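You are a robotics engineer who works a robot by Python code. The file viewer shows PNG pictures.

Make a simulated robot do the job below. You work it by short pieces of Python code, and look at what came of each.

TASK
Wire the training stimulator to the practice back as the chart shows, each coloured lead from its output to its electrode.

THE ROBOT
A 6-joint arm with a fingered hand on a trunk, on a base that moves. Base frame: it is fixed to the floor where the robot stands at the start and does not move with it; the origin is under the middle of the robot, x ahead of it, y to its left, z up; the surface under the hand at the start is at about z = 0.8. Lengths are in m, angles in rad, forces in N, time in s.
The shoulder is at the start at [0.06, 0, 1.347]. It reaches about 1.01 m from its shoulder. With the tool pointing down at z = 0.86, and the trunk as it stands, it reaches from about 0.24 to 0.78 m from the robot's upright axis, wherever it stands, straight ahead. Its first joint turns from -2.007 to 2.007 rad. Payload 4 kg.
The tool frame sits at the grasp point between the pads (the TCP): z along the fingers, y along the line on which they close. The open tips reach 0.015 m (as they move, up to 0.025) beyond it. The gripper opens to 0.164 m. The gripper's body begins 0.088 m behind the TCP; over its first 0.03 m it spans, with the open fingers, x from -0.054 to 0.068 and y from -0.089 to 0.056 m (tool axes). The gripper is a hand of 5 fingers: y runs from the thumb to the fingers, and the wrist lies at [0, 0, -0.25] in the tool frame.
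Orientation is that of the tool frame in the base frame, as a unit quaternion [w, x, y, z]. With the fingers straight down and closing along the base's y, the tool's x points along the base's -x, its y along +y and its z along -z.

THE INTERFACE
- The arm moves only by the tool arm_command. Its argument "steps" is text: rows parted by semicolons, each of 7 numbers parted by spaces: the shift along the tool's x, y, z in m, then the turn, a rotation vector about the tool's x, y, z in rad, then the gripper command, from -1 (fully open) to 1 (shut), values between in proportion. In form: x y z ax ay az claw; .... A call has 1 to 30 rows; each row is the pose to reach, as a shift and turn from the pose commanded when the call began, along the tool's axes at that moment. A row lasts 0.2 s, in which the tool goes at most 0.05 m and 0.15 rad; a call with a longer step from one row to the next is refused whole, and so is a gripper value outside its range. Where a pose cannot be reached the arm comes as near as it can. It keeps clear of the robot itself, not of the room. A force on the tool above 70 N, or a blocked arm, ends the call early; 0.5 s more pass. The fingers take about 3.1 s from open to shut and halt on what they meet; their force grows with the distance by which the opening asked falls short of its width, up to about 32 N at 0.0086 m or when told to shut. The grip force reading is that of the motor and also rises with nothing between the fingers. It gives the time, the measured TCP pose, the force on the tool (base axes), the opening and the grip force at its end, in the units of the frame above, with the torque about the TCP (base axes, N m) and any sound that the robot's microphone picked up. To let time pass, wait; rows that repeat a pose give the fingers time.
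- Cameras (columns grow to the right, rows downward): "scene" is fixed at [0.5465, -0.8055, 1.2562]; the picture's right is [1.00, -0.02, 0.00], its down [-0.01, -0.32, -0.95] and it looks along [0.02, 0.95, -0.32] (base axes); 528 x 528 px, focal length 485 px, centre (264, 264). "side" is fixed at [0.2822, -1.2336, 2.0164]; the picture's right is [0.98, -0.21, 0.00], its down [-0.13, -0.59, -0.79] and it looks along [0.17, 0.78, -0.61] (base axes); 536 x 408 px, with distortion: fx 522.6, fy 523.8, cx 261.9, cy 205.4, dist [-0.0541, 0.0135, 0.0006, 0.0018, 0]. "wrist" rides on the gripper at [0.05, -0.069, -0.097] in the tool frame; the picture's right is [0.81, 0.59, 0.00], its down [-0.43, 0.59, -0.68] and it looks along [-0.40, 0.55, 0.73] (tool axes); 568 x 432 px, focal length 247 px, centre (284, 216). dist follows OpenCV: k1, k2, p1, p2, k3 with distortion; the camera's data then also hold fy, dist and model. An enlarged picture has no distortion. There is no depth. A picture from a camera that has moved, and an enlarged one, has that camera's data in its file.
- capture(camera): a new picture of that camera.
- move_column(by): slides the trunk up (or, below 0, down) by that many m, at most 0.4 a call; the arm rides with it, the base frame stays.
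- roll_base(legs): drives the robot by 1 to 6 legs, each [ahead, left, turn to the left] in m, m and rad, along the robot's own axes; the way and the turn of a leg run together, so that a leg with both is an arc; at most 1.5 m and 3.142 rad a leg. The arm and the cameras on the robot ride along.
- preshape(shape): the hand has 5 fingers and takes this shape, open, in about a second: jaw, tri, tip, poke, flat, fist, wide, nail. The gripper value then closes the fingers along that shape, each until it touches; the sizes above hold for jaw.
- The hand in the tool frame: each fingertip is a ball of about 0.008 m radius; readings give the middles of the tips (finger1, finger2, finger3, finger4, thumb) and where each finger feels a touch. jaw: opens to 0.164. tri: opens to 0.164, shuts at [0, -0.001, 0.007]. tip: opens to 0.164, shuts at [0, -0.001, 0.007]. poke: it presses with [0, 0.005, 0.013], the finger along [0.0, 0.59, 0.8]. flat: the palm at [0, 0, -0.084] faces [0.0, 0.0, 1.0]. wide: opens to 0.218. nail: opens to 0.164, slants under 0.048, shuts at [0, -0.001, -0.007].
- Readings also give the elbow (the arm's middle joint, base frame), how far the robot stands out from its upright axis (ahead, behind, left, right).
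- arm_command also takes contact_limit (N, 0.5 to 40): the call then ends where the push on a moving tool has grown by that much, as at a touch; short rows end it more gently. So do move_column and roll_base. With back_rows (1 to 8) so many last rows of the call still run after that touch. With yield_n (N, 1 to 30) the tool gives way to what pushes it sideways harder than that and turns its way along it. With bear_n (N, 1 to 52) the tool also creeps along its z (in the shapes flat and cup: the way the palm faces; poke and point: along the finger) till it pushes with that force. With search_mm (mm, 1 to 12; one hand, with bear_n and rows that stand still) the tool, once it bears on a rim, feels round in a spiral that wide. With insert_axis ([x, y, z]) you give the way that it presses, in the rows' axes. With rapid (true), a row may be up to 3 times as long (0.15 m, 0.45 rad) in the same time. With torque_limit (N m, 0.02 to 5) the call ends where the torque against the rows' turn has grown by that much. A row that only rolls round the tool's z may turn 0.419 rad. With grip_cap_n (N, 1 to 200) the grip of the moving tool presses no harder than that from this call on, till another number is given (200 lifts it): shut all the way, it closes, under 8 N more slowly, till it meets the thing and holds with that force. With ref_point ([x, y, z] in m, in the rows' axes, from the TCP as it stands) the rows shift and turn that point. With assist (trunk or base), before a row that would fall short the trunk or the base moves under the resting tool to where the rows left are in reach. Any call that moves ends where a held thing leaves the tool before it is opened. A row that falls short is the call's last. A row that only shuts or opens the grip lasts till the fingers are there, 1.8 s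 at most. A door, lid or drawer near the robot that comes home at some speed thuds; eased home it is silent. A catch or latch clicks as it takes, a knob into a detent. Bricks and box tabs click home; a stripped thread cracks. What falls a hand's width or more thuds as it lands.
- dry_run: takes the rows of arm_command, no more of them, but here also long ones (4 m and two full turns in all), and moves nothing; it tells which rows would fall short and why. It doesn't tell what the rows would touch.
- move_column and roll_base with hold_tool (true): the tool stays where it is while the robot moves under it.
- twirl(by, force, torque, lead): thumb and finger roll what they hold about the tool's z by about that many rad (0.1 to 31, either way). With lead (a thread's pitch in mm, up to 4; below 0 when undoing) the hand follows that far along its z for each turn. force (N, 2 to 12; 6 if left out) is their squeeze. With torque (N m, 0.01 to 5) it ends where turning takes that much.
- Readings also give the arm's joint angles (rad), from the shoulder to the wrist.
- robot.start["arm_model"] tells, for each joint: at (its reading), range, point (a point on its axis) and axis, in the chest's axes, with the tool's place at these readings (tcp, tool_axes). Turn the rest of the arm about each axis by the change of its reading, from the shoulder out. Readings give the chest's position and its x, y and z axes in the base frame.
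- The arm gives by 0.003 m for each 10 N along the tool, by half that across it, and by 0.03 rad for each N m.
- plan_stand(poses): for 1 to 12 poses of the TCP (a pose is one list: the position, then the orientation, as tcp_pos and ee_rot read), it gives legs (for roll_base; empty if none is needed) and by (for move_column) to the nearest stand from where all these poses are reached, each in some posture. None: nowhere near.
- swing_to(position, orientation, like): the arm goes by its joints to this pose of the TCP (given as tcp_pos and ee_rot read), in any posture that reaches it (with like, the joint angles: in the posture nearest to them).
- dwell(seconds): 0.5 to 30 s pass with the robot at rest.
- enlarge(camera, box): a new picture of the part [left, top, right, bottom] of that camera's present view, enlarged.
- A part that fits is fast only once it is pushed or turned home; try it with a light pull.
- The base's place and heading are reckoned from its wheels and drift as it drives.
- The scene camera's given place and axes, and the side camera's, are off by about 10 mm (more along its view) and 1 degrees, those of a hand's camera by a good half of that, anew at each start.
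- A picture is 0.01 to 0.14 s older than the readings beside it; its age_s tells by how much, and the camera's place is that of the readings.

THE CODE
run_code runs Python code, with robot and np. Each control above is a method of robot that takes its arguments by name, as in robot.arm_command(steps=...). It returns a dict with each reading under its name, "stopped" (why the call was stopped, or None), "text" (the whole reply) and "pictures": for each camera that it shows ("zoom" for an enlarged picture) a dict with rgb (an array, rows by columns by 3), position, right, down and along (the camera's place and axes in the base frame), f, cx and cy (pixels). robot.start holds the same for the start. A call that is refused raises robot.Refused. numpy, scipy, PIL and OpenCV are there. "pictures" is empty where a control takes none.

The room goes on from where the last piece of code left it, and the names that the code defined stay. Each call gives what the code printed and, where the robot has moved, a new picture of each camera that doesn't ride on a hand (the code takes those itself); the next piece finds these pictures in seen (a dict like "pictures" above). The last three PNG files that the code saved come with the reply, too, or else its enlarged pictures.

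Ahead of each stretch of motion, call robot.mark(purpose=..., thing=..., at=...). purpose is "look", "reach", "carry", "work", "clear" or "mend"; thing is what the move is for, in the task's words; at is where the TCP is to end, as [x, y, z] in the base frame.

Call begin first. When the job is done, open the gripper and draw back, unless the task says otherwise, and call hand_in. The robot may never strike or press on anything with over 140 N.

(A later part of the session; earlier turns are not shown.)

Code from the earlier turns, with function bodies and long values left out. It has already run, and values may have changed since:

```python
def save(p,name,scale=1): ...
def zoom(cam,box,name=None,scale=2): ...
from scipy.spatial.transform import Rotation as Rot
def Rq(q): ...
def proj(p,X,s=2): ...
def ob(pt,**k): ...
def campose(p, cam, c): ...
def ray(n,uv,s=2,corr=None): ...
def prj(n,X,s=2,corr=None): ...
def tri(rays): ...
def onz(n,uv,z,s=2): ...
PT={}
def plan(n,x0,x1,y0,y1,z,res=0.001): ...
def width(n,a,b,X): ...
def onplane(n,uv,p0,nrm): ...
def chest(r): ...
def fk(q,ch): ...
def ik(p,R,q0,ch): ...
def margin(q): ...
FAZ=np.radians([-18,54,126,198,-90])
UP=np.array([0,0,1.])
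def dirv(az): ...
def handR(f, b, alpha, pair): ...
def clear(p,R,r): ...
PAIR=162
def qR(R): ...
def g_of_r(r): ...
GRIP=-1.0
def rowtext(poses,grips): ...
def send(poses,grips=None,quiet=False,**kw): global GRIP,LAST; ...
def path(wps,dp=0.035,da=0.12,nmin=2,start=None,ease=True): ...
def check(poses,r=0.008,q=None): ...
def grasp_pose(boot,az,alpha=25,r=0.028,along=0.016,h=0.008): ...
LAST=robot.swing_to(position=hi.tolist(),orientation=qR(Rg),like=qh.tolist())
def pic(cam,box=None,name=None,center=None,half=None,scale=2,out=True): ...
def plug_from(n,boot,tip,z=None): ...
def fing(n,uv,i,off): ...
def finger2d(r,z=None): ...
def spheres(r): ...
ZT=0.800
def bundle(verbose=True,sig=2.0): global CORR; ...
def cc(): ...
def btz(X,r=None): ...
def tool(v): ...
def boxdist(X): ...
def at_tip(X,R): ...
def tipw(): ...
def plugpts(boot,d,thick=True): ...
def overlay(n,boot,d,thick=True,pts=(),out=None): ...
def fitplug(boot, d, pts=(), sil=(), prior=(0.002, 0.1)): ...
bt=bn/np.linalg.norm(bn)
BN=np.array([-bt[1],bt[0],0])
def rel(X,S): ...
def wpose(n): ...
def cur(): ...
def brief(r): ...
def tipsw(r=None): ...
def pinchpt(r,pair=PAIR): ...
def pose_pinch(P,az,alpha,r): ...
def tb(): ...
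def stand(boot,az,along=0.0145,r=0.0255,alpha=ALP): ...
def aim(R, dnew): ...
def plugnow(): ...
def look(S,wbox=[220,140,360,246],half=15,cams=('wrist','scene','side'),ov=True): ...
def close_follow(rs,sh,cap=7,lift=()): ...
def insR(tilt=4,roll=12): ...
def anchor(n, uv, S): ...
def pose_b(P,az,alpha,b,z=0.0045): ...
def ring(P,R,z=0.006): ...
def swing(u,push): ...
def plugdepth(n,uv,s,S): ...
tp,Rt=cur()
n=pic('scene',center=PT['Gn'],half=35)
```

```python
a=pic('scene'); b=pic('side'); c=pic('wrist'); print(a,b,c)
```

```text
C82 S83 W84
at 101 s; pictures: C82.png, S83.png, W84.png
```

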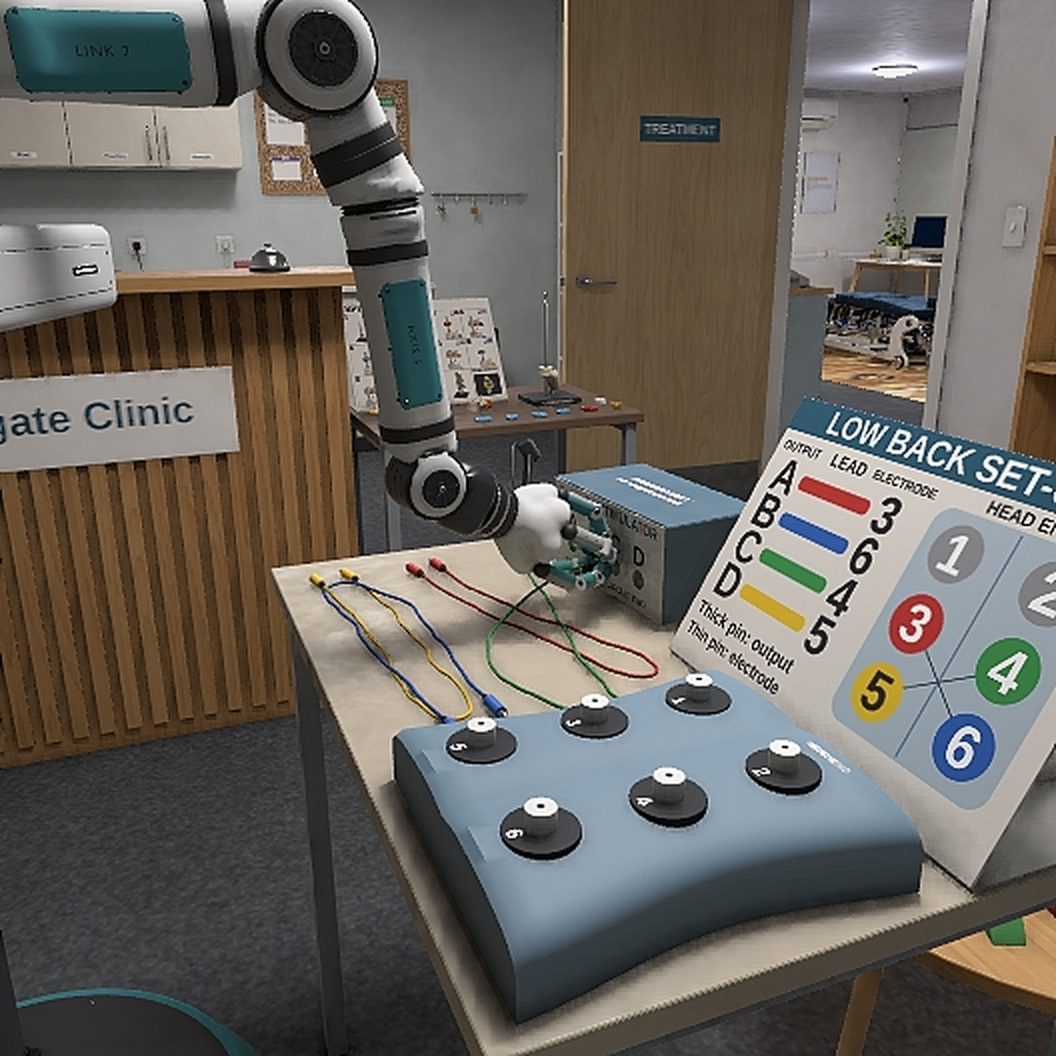

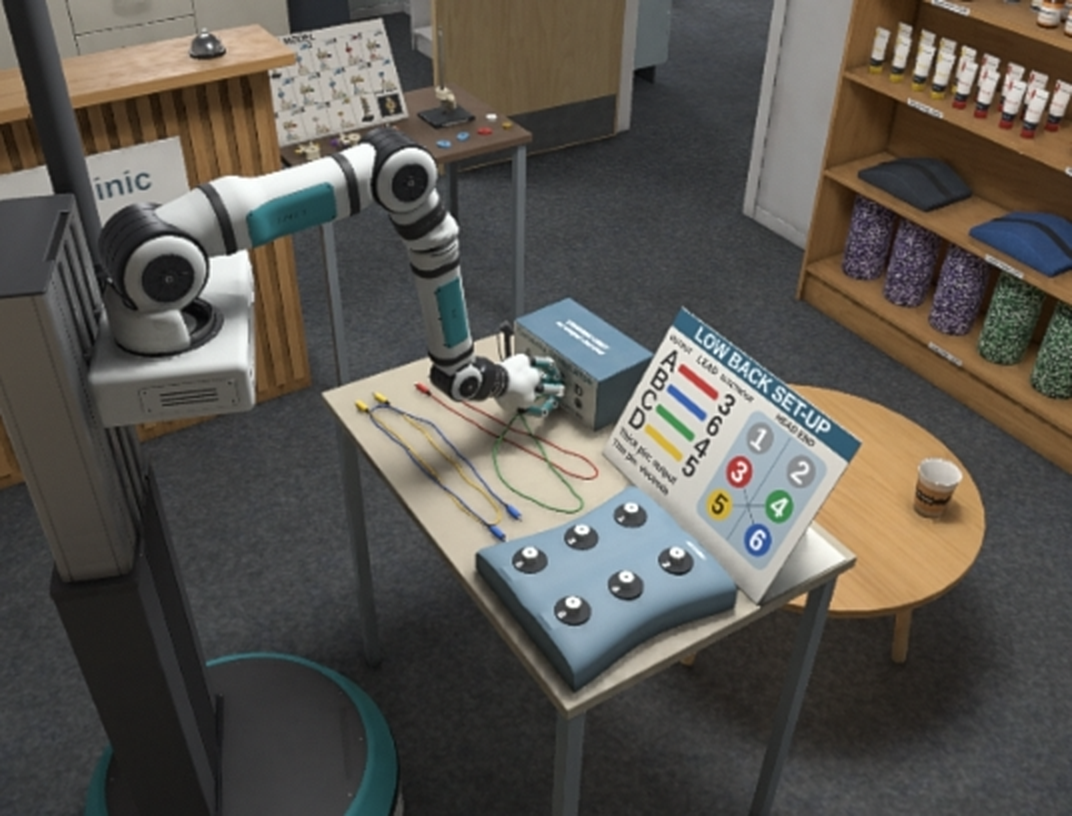

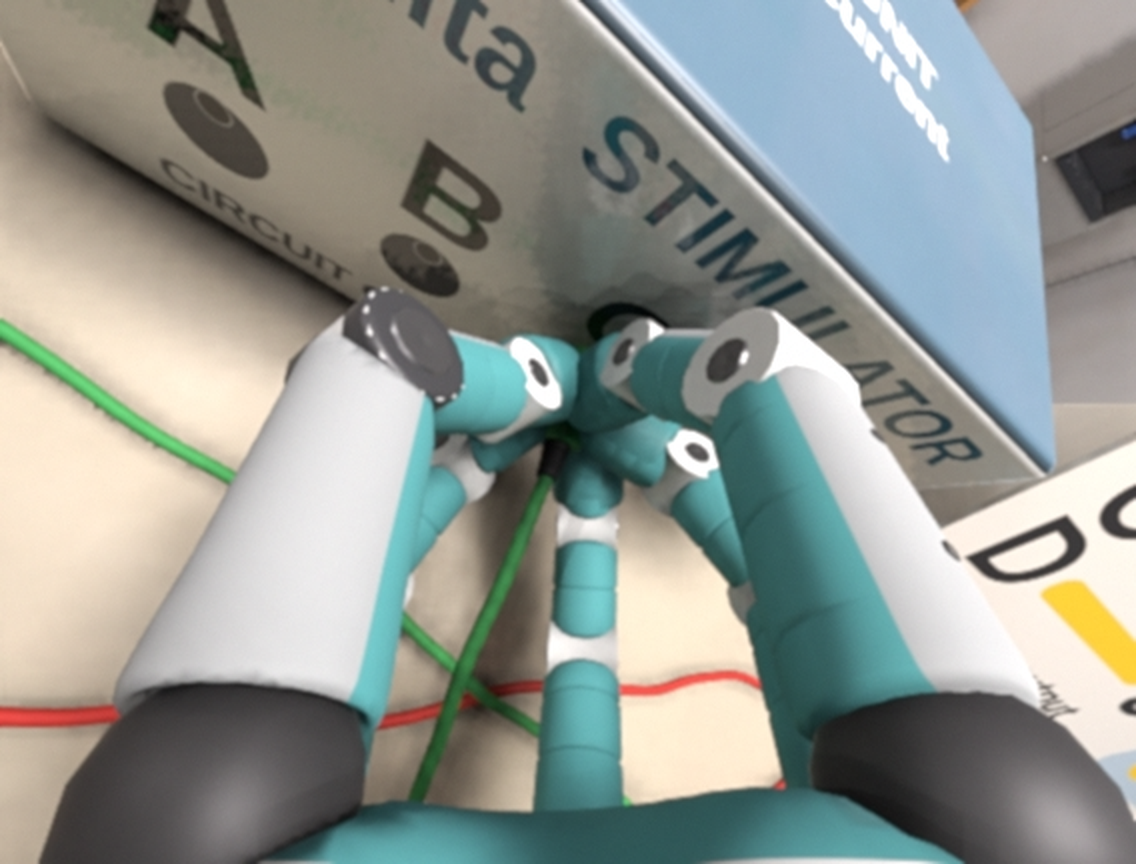

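```python
def T2(*a): return tri([ray(n,uv) for n,uv in a])
CH={'TL':T2(('C82',(805,398)),('S83',(683,308))),'BL':T2(('C82',(670,648)),('S83',(603,452))),'BR':T2(('C82',(972,888)),('S83',(752,603)))}
BK={'nl':T2(('C82',(394,730)),('S83',(476,556))),'nr':T2(('C82',(517,957)),('S83',(571,660))),'fr':T2(('C82',(920,843)),('S83',(735,595))),'fl':T2(('C82',(725,672)),('S83',(632,487)))}
print({k:v.round(3) for k,v in CH.items()},{k:v.round(3) for k,v in BK.items()})
CAPS={'Gk':(PT['C'],PT['C']-BN*0.04,0.006)}
def segd(X,a,b):
    d=b-a; t=np.clip((X-a)@d/(d@d),0,1); return np.linalg.norm(X-a-t[:,None]*d,axis=1)
def chartd(X):
    u=CH['BR']-CH['BL']; L=np.linalg.norm(u); u/=L; v=CH['TL']-CH['BL']; v-=u*(v@u); H=np.linalg.norm(v); v/=H
    d=X-CH['BL']; Q=CH['BL']+np.outer(np.clip(d@u,0,L),u)+np.outer(np.clip(d@v,0,H),v); return np.linalg.norm(X-Q,axis=1)
def backd(X):
    c=sum(PT['e%d'%i] for i in range(1,7))/6; u=PT['e1']+PT['e2']-PT['e5']-PT['e6']; u[2]=0; u/=np.linalg.norm(u); v=np.cross(UP,u)
    d=X-c; q=np.abs(np.stack([d@u,d@v,X[:,2]-0.83],1))-[0.15,0.135,0.032]
    return np.linalg.norm(np.maximum(q,0),axis=1)+np.minimum(q.max(1),0)
def postd(X,k):
    d=X-PT[k]; q=np.stack([np.hypot(d[:,0],d[:,1])-0.011,d[:,2]],1); return np.linalg.norm(np.maximum(q,0),axis=1)+np.minimum(q.max(1),0)
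def clr(poses,r):
    out={}
    for i,(p,R) in enumerate(poses):
        S=spheres(r if np.isscalar(r) else r[i]); X=p+S[:,:3]@R.T
        D={'box':boxdist(X),'chart':chartd(X),'back':backd(X),'table':np.where(S[:,3]>0.0081,X[:,2]-ZT,9)}
        for k in range(1,7): D['e%d'%k]=postd(X,'e%d'%k)
        for k,(a,b,rad) in CAPS.items(): D[k]=segd(X,a,b)-rad
        for k,d in D.items():
            m=(d-S[:,3]).min()
            if k not in out or m<out[k][0]: out[k]=(m,i)
    print({k:(round(v[0]*1e3,1),v[1]) for k,v in out.items() if v[0]<0.03})
Gn=PT['Gn']; 
for az in [111,100,90,81,75]:
    P=Gn+dirv(111)*0.017; P[2]=0.8092
    ps=pose_pinch(P,az,44,0.030); print(az); clr([ps],0.030)
for dx in [0.01,0.02,0.03]:
    P=Gn+dirv(111)*0.017+dirv(201)*dx; P[2]=0.8092
    for az in [81,90,100]:
        print(dx,az); clr([pose_pinch(P,az,44,0.021)],0.021)
```

```text
{'TL': array([0.87 , 0.178, 1.065]), 'BL': array([0.731, 0.13 , 0.806]), 'BR': array([ 0.865, -0.263,  0.807])} {'nl': array([ 0.46 , -0.126,  0.857]), 'nr': array([ 0.559, -0.32 ,  0.813]), 'fr': array([ 0.819, -0.282,  0.857]), 'fl': array([ 0.748, -0.011,  0.846])}
111
{'box': (np.float64(-18.8), 0), 'table': (np.float64(1.2), 0)}
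100
{'box': (np.float64(-20.5), 0), 'table': (np.float64(1.2), 0)}
90
{'box': (np.float64(-16.5), 0), 'table': (np.float64(1.2), 0)}
81
{'box': (np.float64(-11.6), 0), 'table': (np.float64(1.2), 0)}
75
{'box': (np.float64(-9.1), 0), 'table': (np.float64(1.2), 0)}
0.01 81
{'box': (np.float64(7.1), 0), 'table': (np.float64(1.2), 0)}
0.01 90
{'box': (np.float64(1.9), 0), 'table': (np.float64(1.2), 0)}
0.01 100
{'box': (np.float64(-2.7), 0), 'table': (np.float64(1.2), 0)}
0.02 81
{'box': (np.float64(17.1), 0), 'table': (np.float64(1.2), 0)}
0.02 90
{'box': (np.float64(11.9), 0), 'table': (np.float64(1.2), 0)}
0.02 100
{'box': (np.float64(7.3), 0), 'table': (np.float64(1.2), 0)}
0.03 81
{'box': (np.float64(27.0), 0), 'table': (np.float64(1.2), 0)}
0.03 90
{'box': (np.float64(21.8), 0), 'table': (np.float64(1.2), 0)}
0.03 100
{'box': (np.float64(17.2), 0), 'table': (np.float64(1.2), 0)}
at 101 s; pictures: none, as the robot has not moved
```

```python
print(np.degrees(FAZ))
for r in [0.008,0.02,0.03]: print(finger2d(r).round(4).tolist())
from scipy.optimize import minimize
d0=dirv(111); rt=dirv(21); boot=Gn.copy(); boot[2]=0.806
def obst(X):
    return np.minimum.reduce([segd(X,boot+d0*0.016,boot+d0*0.032)-0.0065,segd(X,boot,boot+d0*0.05)-0.003,segd(X,boot-[0,0,.001],boot-d0*0.08-[0,0,.004])-0.0022])
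def mk(x):
    az,al,ro,r,s,o,h=x
    R=Rot.from_rotvec(-dirv(az)*np.radians(ro)).as_matrix()@handR(dirv(az),-UP,al,PAIR)
    tips=np.array([[r*np.cos(a),r*np.sin(a),0.007] for a in FAZ])
    k=max([2,3],key=lambda i:(R@tips[i])@rt)
    X=boot+d0*s+rt*o; X[2]=ZT+h
    return X-R@tips[k],R,r
def ev(x):
    p,R,r=mk(x); S=spheres(r); X=p+S[:,:3]@R.T
    return (boxdist(X)-S[:,3]).min(),(obst(X)-S[:,3]).min(),(X[:,2]-ZT-S[:,3]).min()
for s in [0.018,0.005,-0.01]:
  for az in [111,95,80,65,50]:
    best=None
    for r0 in [0.01,0.028]:
        f=lambda y:[az,y[0],y[1],y[2]/1e3,s,y[3]/1e3,y[4]/1e3]
        res=minimize(lambda y:-ev(f(y))[0]*1e3,[46,0,r0*1e3,16,11],method='SLSQP',bounds=[(35,75),(-30,30),(8,45),(9,22),(9,13 if s>0.01 else 11)],constraints=[{'type':'ineq','fun':lambda y:ev(f(y))[1]*1e3-1.5},{'type':'ineq','fun':lambda y:ev(f(y))[2]*1e3-1.0}])
        e=np.array(ev(f(res.x)))*1e3
        if e[1]>1.3 and e[2]>0.8 and (best is None or e[0]>best[0][0]): best=(e,res.x)
    print(s,az,None if best is None else (best[0].round(1),best[1].round(1)))
```

```text
[-18.  54. 126. 198. -90.]
[[0.048, -0.0885], [0.0354, -0.0401], [0.0201, -0.0097], [0.008, 0.0068]]
[[0.048, -0.0885], [0.0509, -0.0386], [0.0357, -0.0081], [0.02, 0.005]]
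[[0.048, -0.0885], [0.0586, -0.0396], [0.0457, -0.0082], [0.03, 0.005]]
0.018 111 (array([12.6,  1.5,  1. ]), array([75. ,  6.4, 45. , 13.5, 13. ]))
0.018 95 (array([-8.7,  1.5,  1. ]), array([44.3,  6.4, 25.6, 14.2, 13. ]))
0.018 80 (array([-13.8,   1.5,   2.5]), array([ 38.5, -30. ,   8. ,  22. ,  13. ]))
0.018 65 (array([-1.6,  1.5,  4.2]), array([ 43.4, -28.8,   8. ,  21.1,  13. ]))
0.018 50 (array([1.7, 1.5, 5.1]), array([ 49.8, -22.7,   8. ,  20.4,  13. ]))
0.005 111 (array([15. ,  1.5,  1. ]), array([73.5,  4.2, 45. , 10.6, 11. ]))
0.005 95 (array([-5.7,  1.5,  1. ]), array([47.1,  5.3, 22.5, 11.2, 11. ]))
0.005 80 (array([-8.5,  1.5,  1. ]), array([ 38.5, -27.5,   8. ,  19.6,  11. ]))
0.005 65 (array([0.9, 1.5, 2.4]), array([ 42.8, -22.8,   8. ,  22. ,  11. ]))
0.005 50 (array([1.5, 1.5, 3.1]), array([ 50.3, -22.8,   8. ,  21.4,  11. ]))
-0.01 111 (array([0.1, 1.5, 1. ]), array([58.5, 10.7, 16.9,  9. , 11. ]))
-0.01 95 (array([1.4, 1.5, 1. ]), array([47. ,  7. , 17.1,  9.2, 11. ]))
-0.01 80 (array([-2.1,  1.5,  1.5]), array([ 36.5, -19.7,   8. ,  18.9,  11. ]))
-0.01 65 (array([7.4, 1.5, 2.8]), array([ 42.6, -14.7,   8. ,  19.4,  11. ]))
-0.01 50 (array([8.9, 1.5, 3.1]), array([ 47.4, -15. ,   8. ,  19.1,  11. ]))
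at 101 s; pictures: none, as the robot has not moved
```

```python
for al in [55,62,70]:
  for r in [0.030,0.04,0.05]:
    row=[]
    for az in [100,111,120]:
        e=np.array(ev([az,al,3,r,0.020,0.0165,0.012]))*1e3
        row.append(e.round(1).tolist())
    print(al,r,row)
q=np.array(LAST['joint angles'])
p,R,r=mk([111,66,3,0.045,0.02,0.0165,0.012]); q2,e=ik(p,R,np.array([0.3,1.3,0,1.6,-1.6,-0.5,2.3]),chest(LAST)); print(q2.round(2),e)
clr([(p,R)],r)
```

```text
55 0.03 [[-11.3, 3.4, 3.8], [-10.2, 3.6, 3.8], [-11.3, 3.8, 3.8]]
55 0.04 [[-4.8, 3.4, 3.2], [-5.7, 3.6, 3.2], [-3.7, 3.8, 3.2]]
55 0.05 [[-0.1, 3.4, 2.6], [1.9, 3.6, 2.6], [2.1, 3.8, 2.6]]
62 0.03 [[-9.0, 3.5, 3.9], [-6.3, 3.7, 3.9], [-7.3, 3.8, 3.9]]
62 0.04 [[-0.8, 3.5, 3.3], [0.8, 3.7, 3.3], [-0.5, 3.8, 3.3]]
62 0.05 [[7.7, 3.5, 2.7], [8.7, 3.7, 2.7], [2.6, 3.8, 2.7]]
70 0.03 [[-2.7, 3.6, 4.0], [-2.8, 3.7, 4.0], [-2.3, 3.8, 4.0]]
70 0.04 [[4.9, 3.6, 3.4], [5.7, 3.7, 3.4], [0.1, 3.8, 3.4]]
70 0.05 [[13.9, 3.6, 2.8], [8.5, 3.7, 2.8], [3.3, 3.8, 2.8]]
[-0.56  1.39  0.    1.15 -2.39 -0.61  3.01] 3.8609243809512064e-16
{'box': (np.float64(7.1), 0), 'table': (np.float64(4.8), 0)}
at 101 s; pictures: none, as the robot has not moved
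```

```python
for az,al,r in [(100,58,0.058),(104,58,0.06),(104,56,0.062),(108,56,0.062),(104,54,0.066)]:
    x=[az,al,0,r,0.018,0.0175,0.009]; p,R,r=mk(x); q2,e=ik(p,R,np.array([-0.5,1.3,0,1.3,-2,-0.7,2.6]),chest(LAST)); print(az,al,r,(np.array(ev(x))*1e3).round(1),q2.round(2))
p0,R0=cur()
pH,RH,rH=mk([104,56,0,0.062,0.018,0.0175,0.04])
w1=(p0-BN*0.005,R0); w2=(p0-BN*0.032+UP*0.024,R0)
w3=pose_pinch(np.array([0.580,0.315,0.885]),62,46,0.04)
P1=[w1]+path([w2,w3,(pH,RH)],start=w1,dp=0.03,da=0.12)
n=len(P1); rs=np.r_[0.027,np.interp(np.arange(n-1),[0,3,n-3],[0.027,0.029,rH])]
check(P1,rs); clr(P1[1:],rs[1:]); clr(P1[:1],rs[:1])
```

```text
100 58 0.058 [3.5 3.4 2.7] [-0.53  1.38  0.    1.2  -2.1  -0.61  2.92]
104 58 0.06 [6.5 3.3 1.2] [-0.53  1.39  0.    1.18 -2.15 -0.65  2.91]
104 56 0.062 [5.6 3.3 1.2] [-0.51  1.39  0.    1.19 -2.1  -0.67  2.85]
108 56 0.062 [7.  3.3 1.2] [-0.51  1.41  0.    1.15 -2.16 -0.72  2.84]
104 54 0.066 [6.1 3.3 1.2] [-0.51  1.39  0.    1.2  -2.05 -0.69  2.8 ]
rows 15 joint margin 0.14 max step 0.21 err 0.0000 box -0.0102 table 0.0250 [-0.52  1.31  0.    1.26 -2.11 -0.68  2.87]
{'box': (np.float64(-10.2), 10), 'Gk': (np.float64(1.0), 0)}
{'box': (np.float64(-0.3), 0), 'table': (np.float64(25.0), 0), 'Gk': (np.float64(7.7), 0)}
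at 101 s; pictures: none, as the robot has not moved
```

```python
pH,RH,rH=mk([106,55,0,0.064,0.018,0.0175,0.036])
w1=(p0-BN*0.007,R0); w2=(p0-BN*0.040+UP*0.020,R0)
w3=pose_pinch(np.array([0.560,0.300,0.880]),60,44,0.035)
w4=(pH+dirv(201)*0.014+UP*0.015-d0*0.010,handR(dirv(94),-UP,52,PAIR))
P1=[w1]+path([w2,w3,w4,(pH,RH)],start=w1,dp=0.03,da=0.12)
n=len(P1); rs=np.r_[0.026,np.interp(np.arange(n-1),[0,3,7,n-3],[0.028,0.03,0.036,rH])]
check(P1,rs); 
for i in range(n): print(i,rs[i].round(3),end=' '); clr(P1[i:i+1],rs[i:i+1])
```

```text
rows 15 joint margin 0.17 max step 0.23 err 0.0000 box 0.0022 table 0.0257 [-0.51  1.33  0.    1.24 -2.11 -0.71  2.83]
0 0.026 {'box': (np.float64(2.2), 0), 'table': (np.float64(25.7), 0), 'Gk': (np.float64(6.8), 0)}
1 0.028 {'box': (np.float64(15.6), 0), 'Gk': (np.float64(4.1), 0)}
2 0.029 {'Gk': (np.float64(18.8), 0)}
3 0.029 {'Gk': (np.float64(28.9), 0)}
4 0.03 {}
5 0.032 {}
6 0.033 {}
7 0.034 {}
8 0.036 {}
9 0.042 {'box': (np.float64(30.0), 0)}
10 0.047 {'box': (np.float64(16.6), 0)}
11 0.053 {'box': (np.float64(7.1), 0)}
12 0.058 {'box': (np.float64(9.9), 0)}
13 0.064 {'box': (np.float64(12.7), 0)}
14 0.064 {'box': (np.float64(14.1), 0)}
at 101 s; pictures: none, as the robot has not moved
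```

```python
robot.mark(purpose='clear',thing='green lead, thick plug in output C',at=w2[0].round(3).tolist())
rs[0]=0.027
send([(p0,R0)]+P1[:3],[g_of_r(r) for r in np.r_[0.019,rs[:3]]],grip_cap_n=200)
robot.mark(purpose='reach',thing='green lead, thin plug',at=pH.round(3).tolist())
if not LAST['stopped']: send(P1[3:],[g_of_r(r) for r in rs[3:]])
a=pic('scene',center=np.array([0.63,0.32,0.84]),half=60); b=pic('side',center=np.array([0.60,0.33,0.83]),half=55); c=pic('wrist'); print(a,b,c)
```

```text
stopped: None {'time': 102.4, 'tcp_pos': [0.6293, 0.2469, 0.8829], 'ft_force': [-0.8, 0.2, 0.0], 'finger_gap': 0.0385, 'grip_force': 0.1, 'joint angles': [-0.367, 1.281, 0.0, 1.824, -0.119, -1.018, 1.885]}
  tips [[0.0246, -0.007, 0.0062], [0.0146, 0.021, 0.0062], [-0.0139, 0.0218, 0.0058], [-0.0248, -0.0083, 0.0063], [0.0002, -0.0265, 0.0062]] {}
stopped: None {'time': 105.3, 'tcp_pos': [0.5487, 0.4298, 0.8705], 'ft_force': [-0.1, -0.4, -0.6], 'finger_gap': 0.1087, 'grip_force': 0.1, 'joint angles': [-0.501, 1.323, 0.0, 1.248, -2.108, -0.717, 2.824]}
  tips [[0.06, -0.02, 0.0072], [0.0372, 0.0499, 0.0071], [-0.0374, 0.0498, 0.0073], [-0.0602, -0.0184, 0.0063], [-0.0007, -0.0626, 0.0062]] {}
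C85 S86 W87
at 105 s; pictures: scene, side, C85.png, S86.png, W87.png
```

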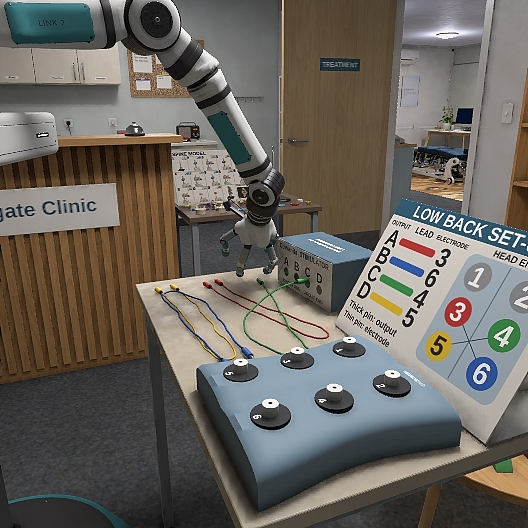

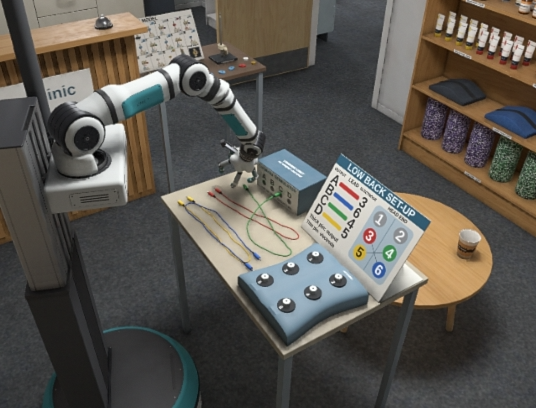

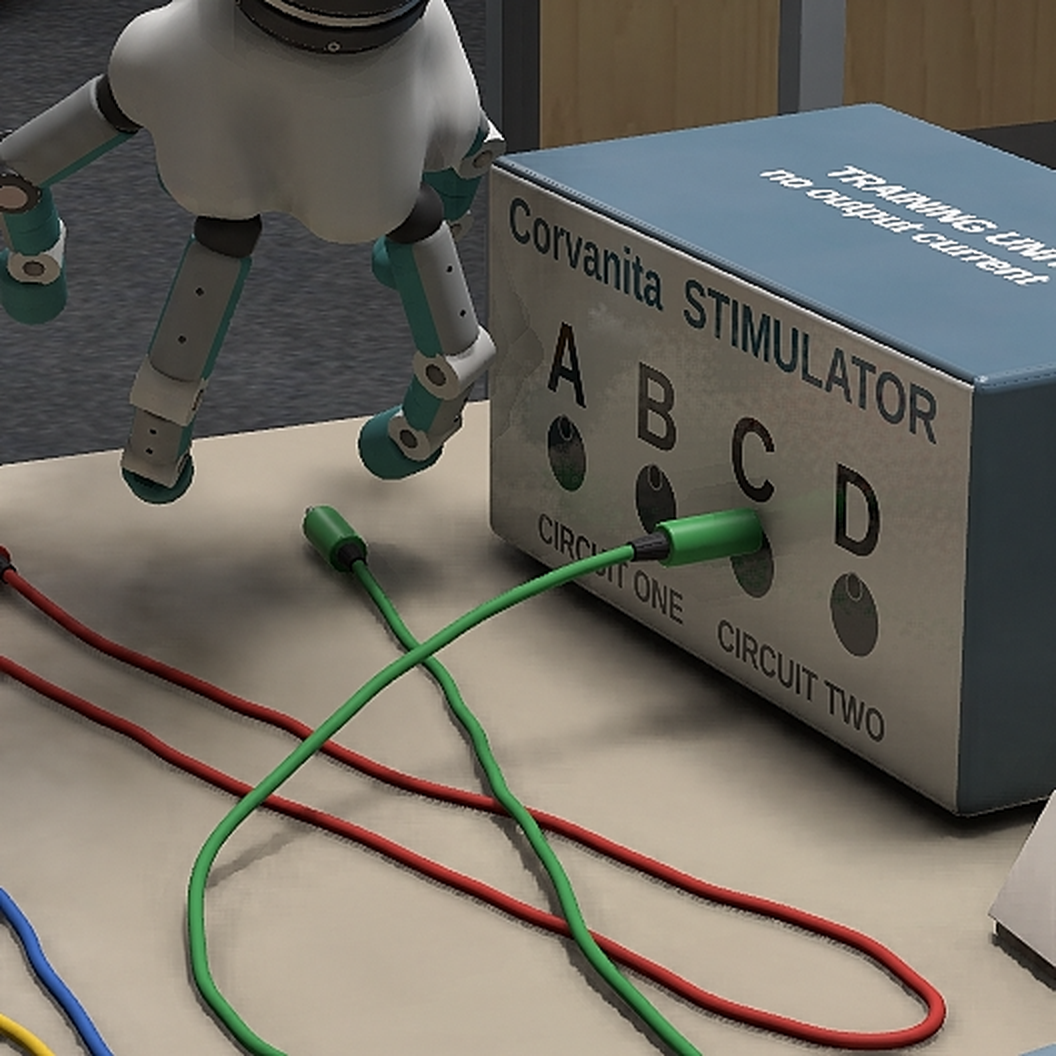

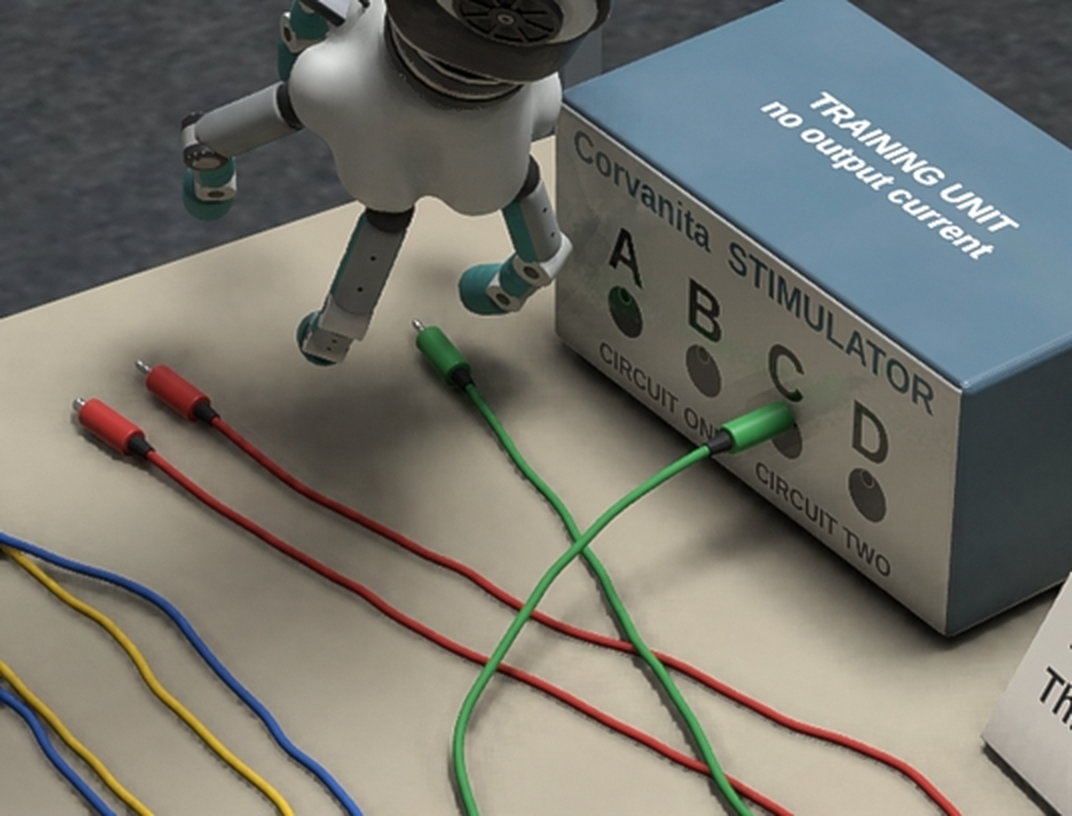

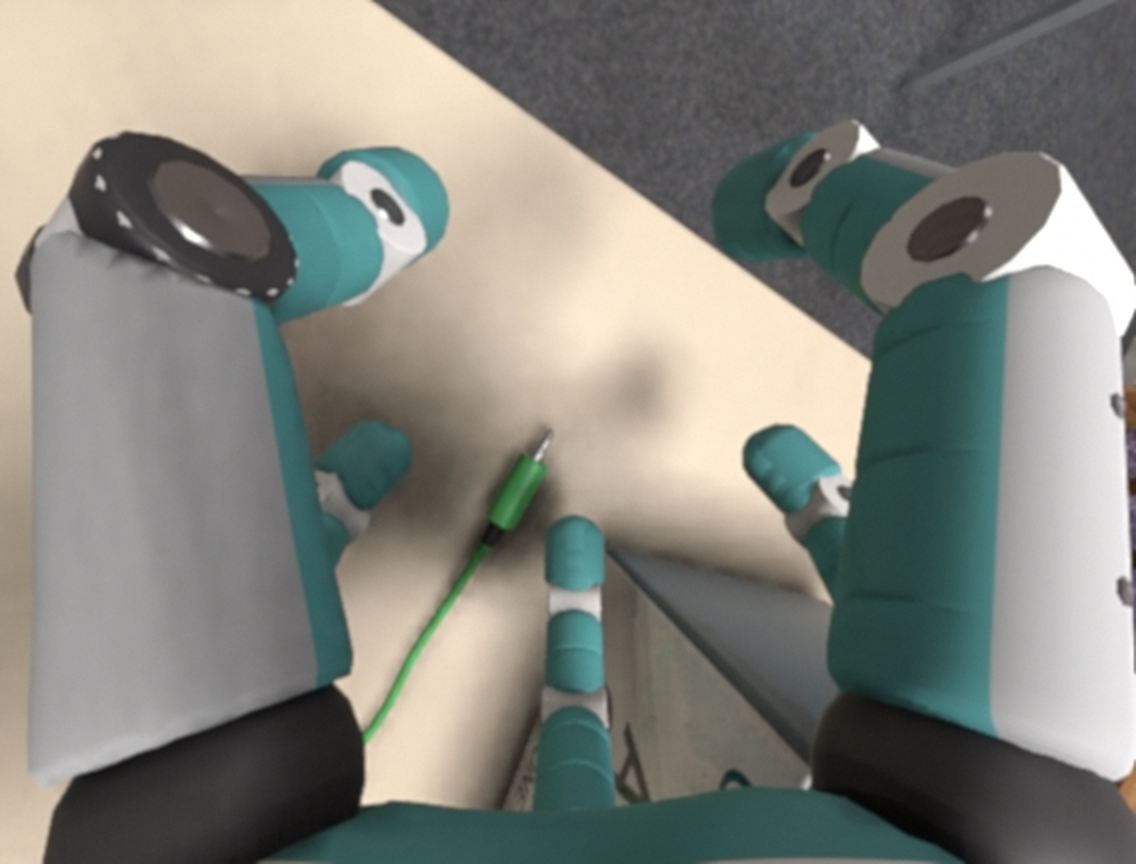

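```python
w=pic('wrist',box=[190,180,330,286])
print(plug_from('W87',(487,545),(551,430)),plug_from('S86',(468,386),(415,322)))
print(tipsw().round(4), cur()[0], LAST['tcp_pos'])
for n in ['C85','S86']: print(n,prj(n,tipsw()[2:4]).round(0))
print(w)
```

```text
(array([0.58539437, 0.37923392, 0.806     ]), np.float64(106.12784429051527), np.float64(0.05197875440073426)) (array([0.58397007, 0.38104217, 0.806     ]), np.float64(105.31733468358719), np.float64(0.04942744413277318))
[[0.535  0.4837 0.9002]
 [0.6017 0.466  0.8749]
 [0.5952 0.4039 0.8341]
 [0.5264 0.383  0.8351]
 [0.4881 0.4317 0.8758]] [0.55069439 0.43012568 0.86966015] [0.5487, 0.4298, 0.8705]
C85 [[392. 451.]
 [162. 475.]]
S86 [[485. 294.]
 [324. 340.]]
W88
at 105 s; pictures: W88.png
```

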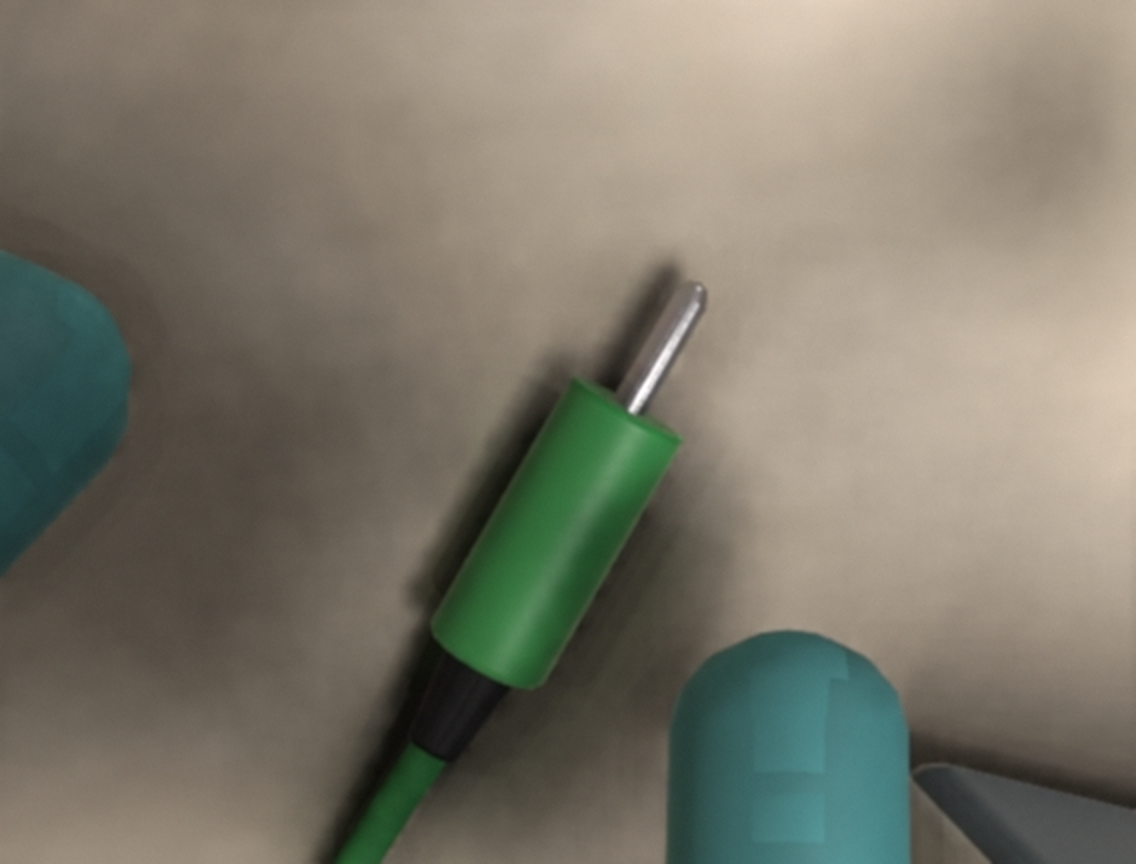

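```python
boot,az,_=plug_from('W88',(428,752),(699,284)); print(boot,az,_)
d0=dirv(az); rt=dirv(az-90)
def rball(X,az,al,r,k=2):
    R=handR(dirv(az),-UP,al,PAIR); tip=np.array([(r-0.0008)*np.cos(FAZ[k]),(r-0.0008)*np.sin(FAZ[k]),0.0066]); return X-R@tip,R
X0=boot+d0*0.0175+rt*0.0172; X0[2]=0.8098
PD=path([rball(X0+UP*0.012,az,55,0.064),rball(X0,az,55,0.064)],dp=0.010)
U=np.linspace(0,1,12)[1:]
sm=lambda u:np.clip(u,0,1)**2*(3-2*np.clip(u,0,1))
rsS=0.064+(0.0262-0.064)*np.clip((U-0.09)/0.82,0,1)
PS=[rball(X0-rt*0.029*sm(u*1.15),az,55-11*np.clip((u-0.09)/0.82,0,1),r) for u,r in zip(U,rsS)]
check(PD+PS,np.r_[[0.064]*len(PD),rsS]); clr(PD,0.064)
for i in range(len(PS)): clr(PS[i:i+1],rsS[i:i+1])
```

```text
[0.58488578 0.37889951 0.806     ] 105.0863926204939 0.05256788735764062
rows 14 joint margin 0.18 max step 0.04 err 0.0000 box -0.0003 table 0.0013 [-0.39  1.48  0.    1.16 -1.91 -0.86  2.56]
{'box': (np.float64(4.1), 1), 'table': (np.float64(3.9), 2)}
{'box': (np.float64(4.7), 0), 'table': (np.float64(3.9), 0)}
{'box': (np.float64(1.7), 0), 'table': (np.float64(4.5), 0)}
{'box': (np.float64(1.6), 0), 'table': (np.float64(3.9), 0)}
{'box': (np.float64(-0.3), 0), 'table': (np.float64(3.5), 0)}
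{'box': (np.float64(0.6), 0), 'table': (np.float64(3.0), 0)}
{'box': (np.float64(2.2), 0), 'table': (np.float64(2.6), 0)}
{'box': (np.float64(2.8), 0), 'table': (np.float64(2.2), 0)}
{'box': (np.float64(4.6), 0), 'table': (np.float64(1.9), 0)}
{'box': (np.float64(6.5), 0), 'table': (np.float64(1.6), 0)}
{'box': (np.float64(7.9), 0), 'table': (np.float64(1.3), 0)}
{'box': (np.float64(7.9), 0), 'table': (np.float64(1.3), 0)}
at 105 s; pictures: none, as the robot has not moved
```

```python
U=np.linspace(0,1,13)[1:]; v=np.clip((U-0.2)/0.72,0,1)
rsS=0.064+(0.0262-0.064)*v
PS=[rball(X0-rt*0.030*sm(0.06+u*1.45),az,55-11*w_,r) for u,w_,r in zip(U,v,rsS)]
clr(PS,rsS)
robot.mark(purpose='reach',thing='green lead, thin plug',at=PS[-1][0].round(3).tolist())
send(PD,GRIP,contact_limit=5); print(tipsw()[2:4].round(4),LAST['touch'])
w=pic('wrist',box=[190,150,380,294]); print(w)
```

```text
{'box': (np.float64(6.1), 0), 'table': (np.float64(1.3), 11)}
stopped: None {'time': 106.8, 'tcp_pos': [0.5509, 0.4267, 0.8451], 'ft_force': [-1.1, -0.1, -0.9], 'finger_gap': 0.1105, 'grip_force': 0.1, 'joint angles': [-0.501, 1.375, 0.0, 1.218, -2.072, -0.686, 2.791]}
  tips [[0.0607, -0.0196, 0.0072], [0.0373, 0.0514, 0.0061], [-0.0378, 0.0511, 0.0067], [-0.0611, -0.0181, 0.0062], [0.0005, -0.0641, 0.0052]] {}
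Traceback (most recent call last):
  File "code76", line 6, in <module>
    send(PD,GRIP,contact_limit=5); print(tipsw()[2:4].round(4),LAST['touch'])
                                                               ~~~~^^^^^^^^^
KeyError: 'touch'
at 107 s; pictures: scene, side
```

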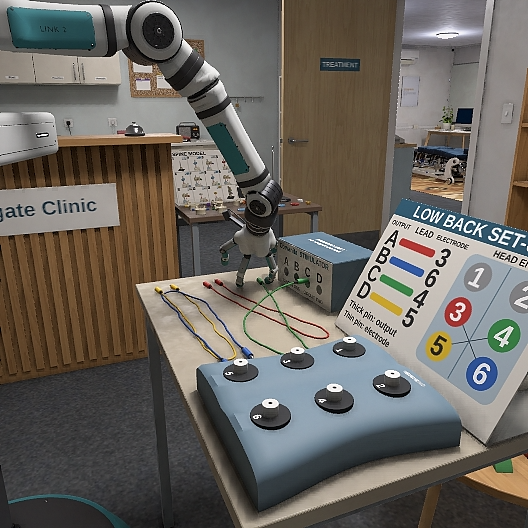

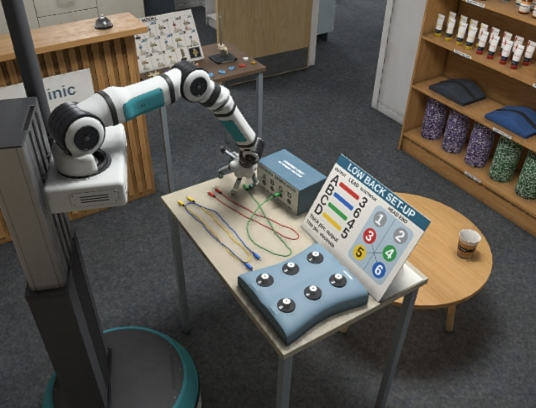

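```python
print(tipsw()[2:4].round(4))
w=pic('wrist',box=[190,150,380,294]); a=pic('scene',center=np.array([0.585,0.39,0.825]),half=30); print(w,a,prj(a,tipsw()[2:4]).round(0))
```

```text
[[0.5976 0.3996 0.8102]
 [0.5273 0.3797 0.8097]]
W89 C90 [[607. 604.]
 [140. 661.]]
at 107 s; pictures: W89.png, C90.png
```

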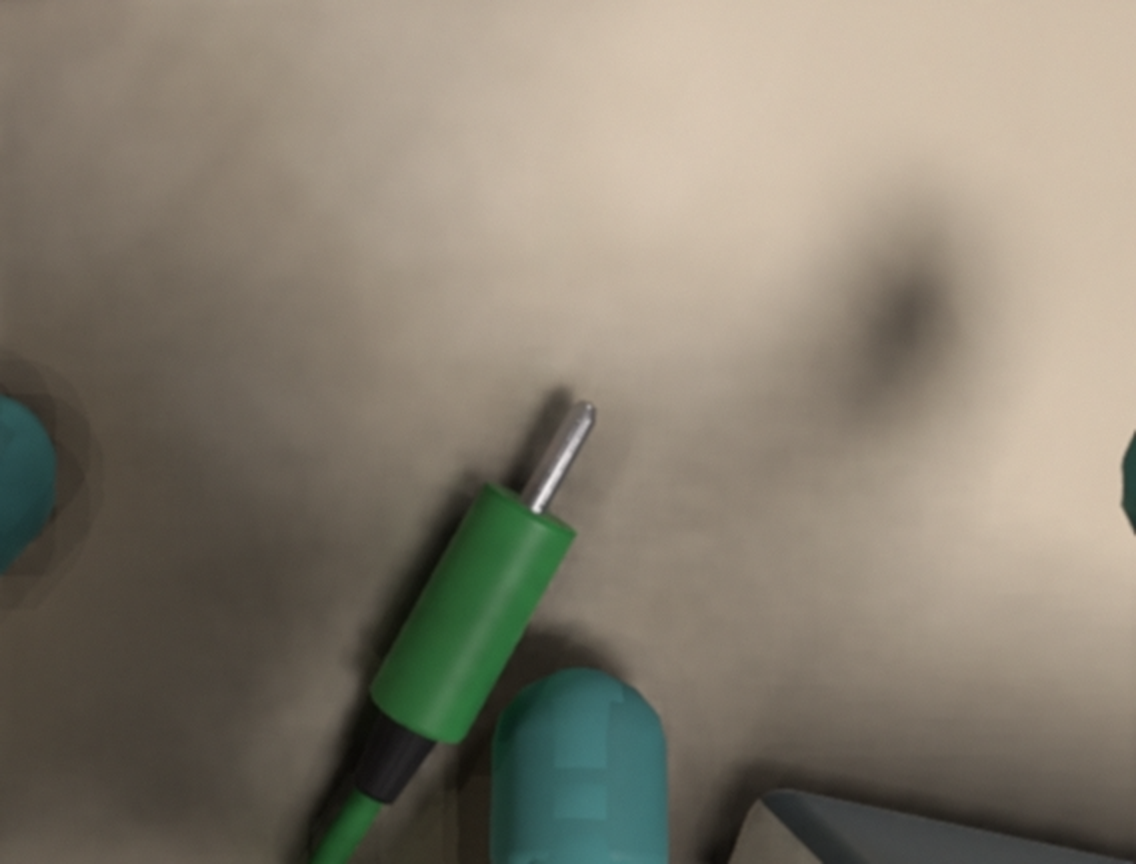

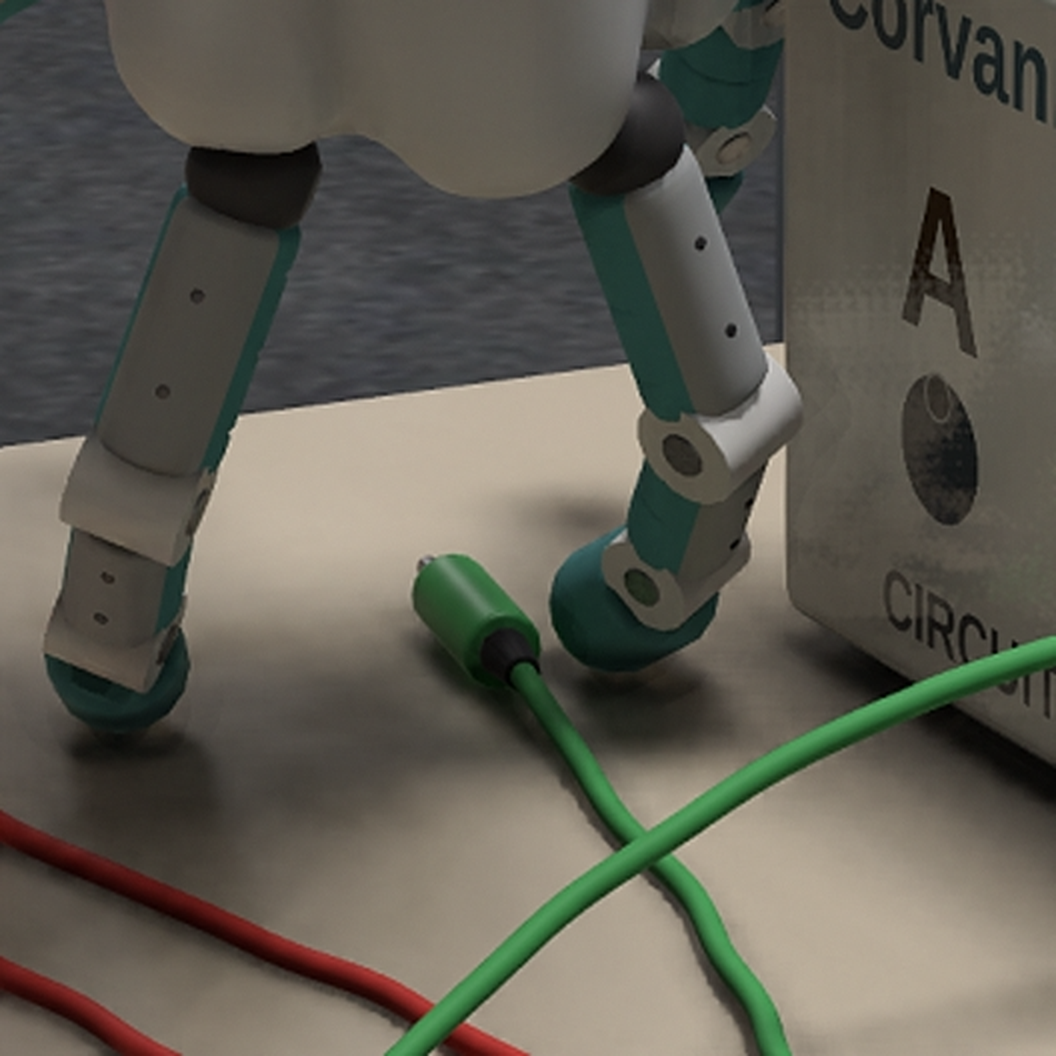

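```python
PS2=[(p-UP*0.0004,R) for p,R in PS]
send(PS2,[g_of_r(r) for r in rsS]); print(tipsw()[2:4].round(4),LAST.get('touch'))
w=pic('wrist',box=[190,150,380,294]); a=pic('scene',center=np.array([0.565,0.385,0.825]),half=30); print(w,a)
```

```text
stopped: None {'time': 109.7, 'tcp_pos': [0.5488, 0.3985, 0.8276], 'ft_force': [-0.1, -0.8, -0.2], 'finger_gap': 0.0373, 'grip_force': 0.1, 'joint angles': [-0.393, 1.471, 0.0, 1.182, -1.892, -0.857, 2.545]}
  tips [[0.0139, -0.0045, 0.0004], [0.0092, 0.0128, 0.0005], [-0.0091, 0.0129, 0.0009], [-0.0144, -0.0047, 0.0005], [0.0004, -0.0186, 0.002]] {}
[[0.5615 0.3927 0.8189]
 [0.5438 0.388  0.8195]] None
W91 C92
at 110 s; pictures: scene, side, W91.png, C92.png
```

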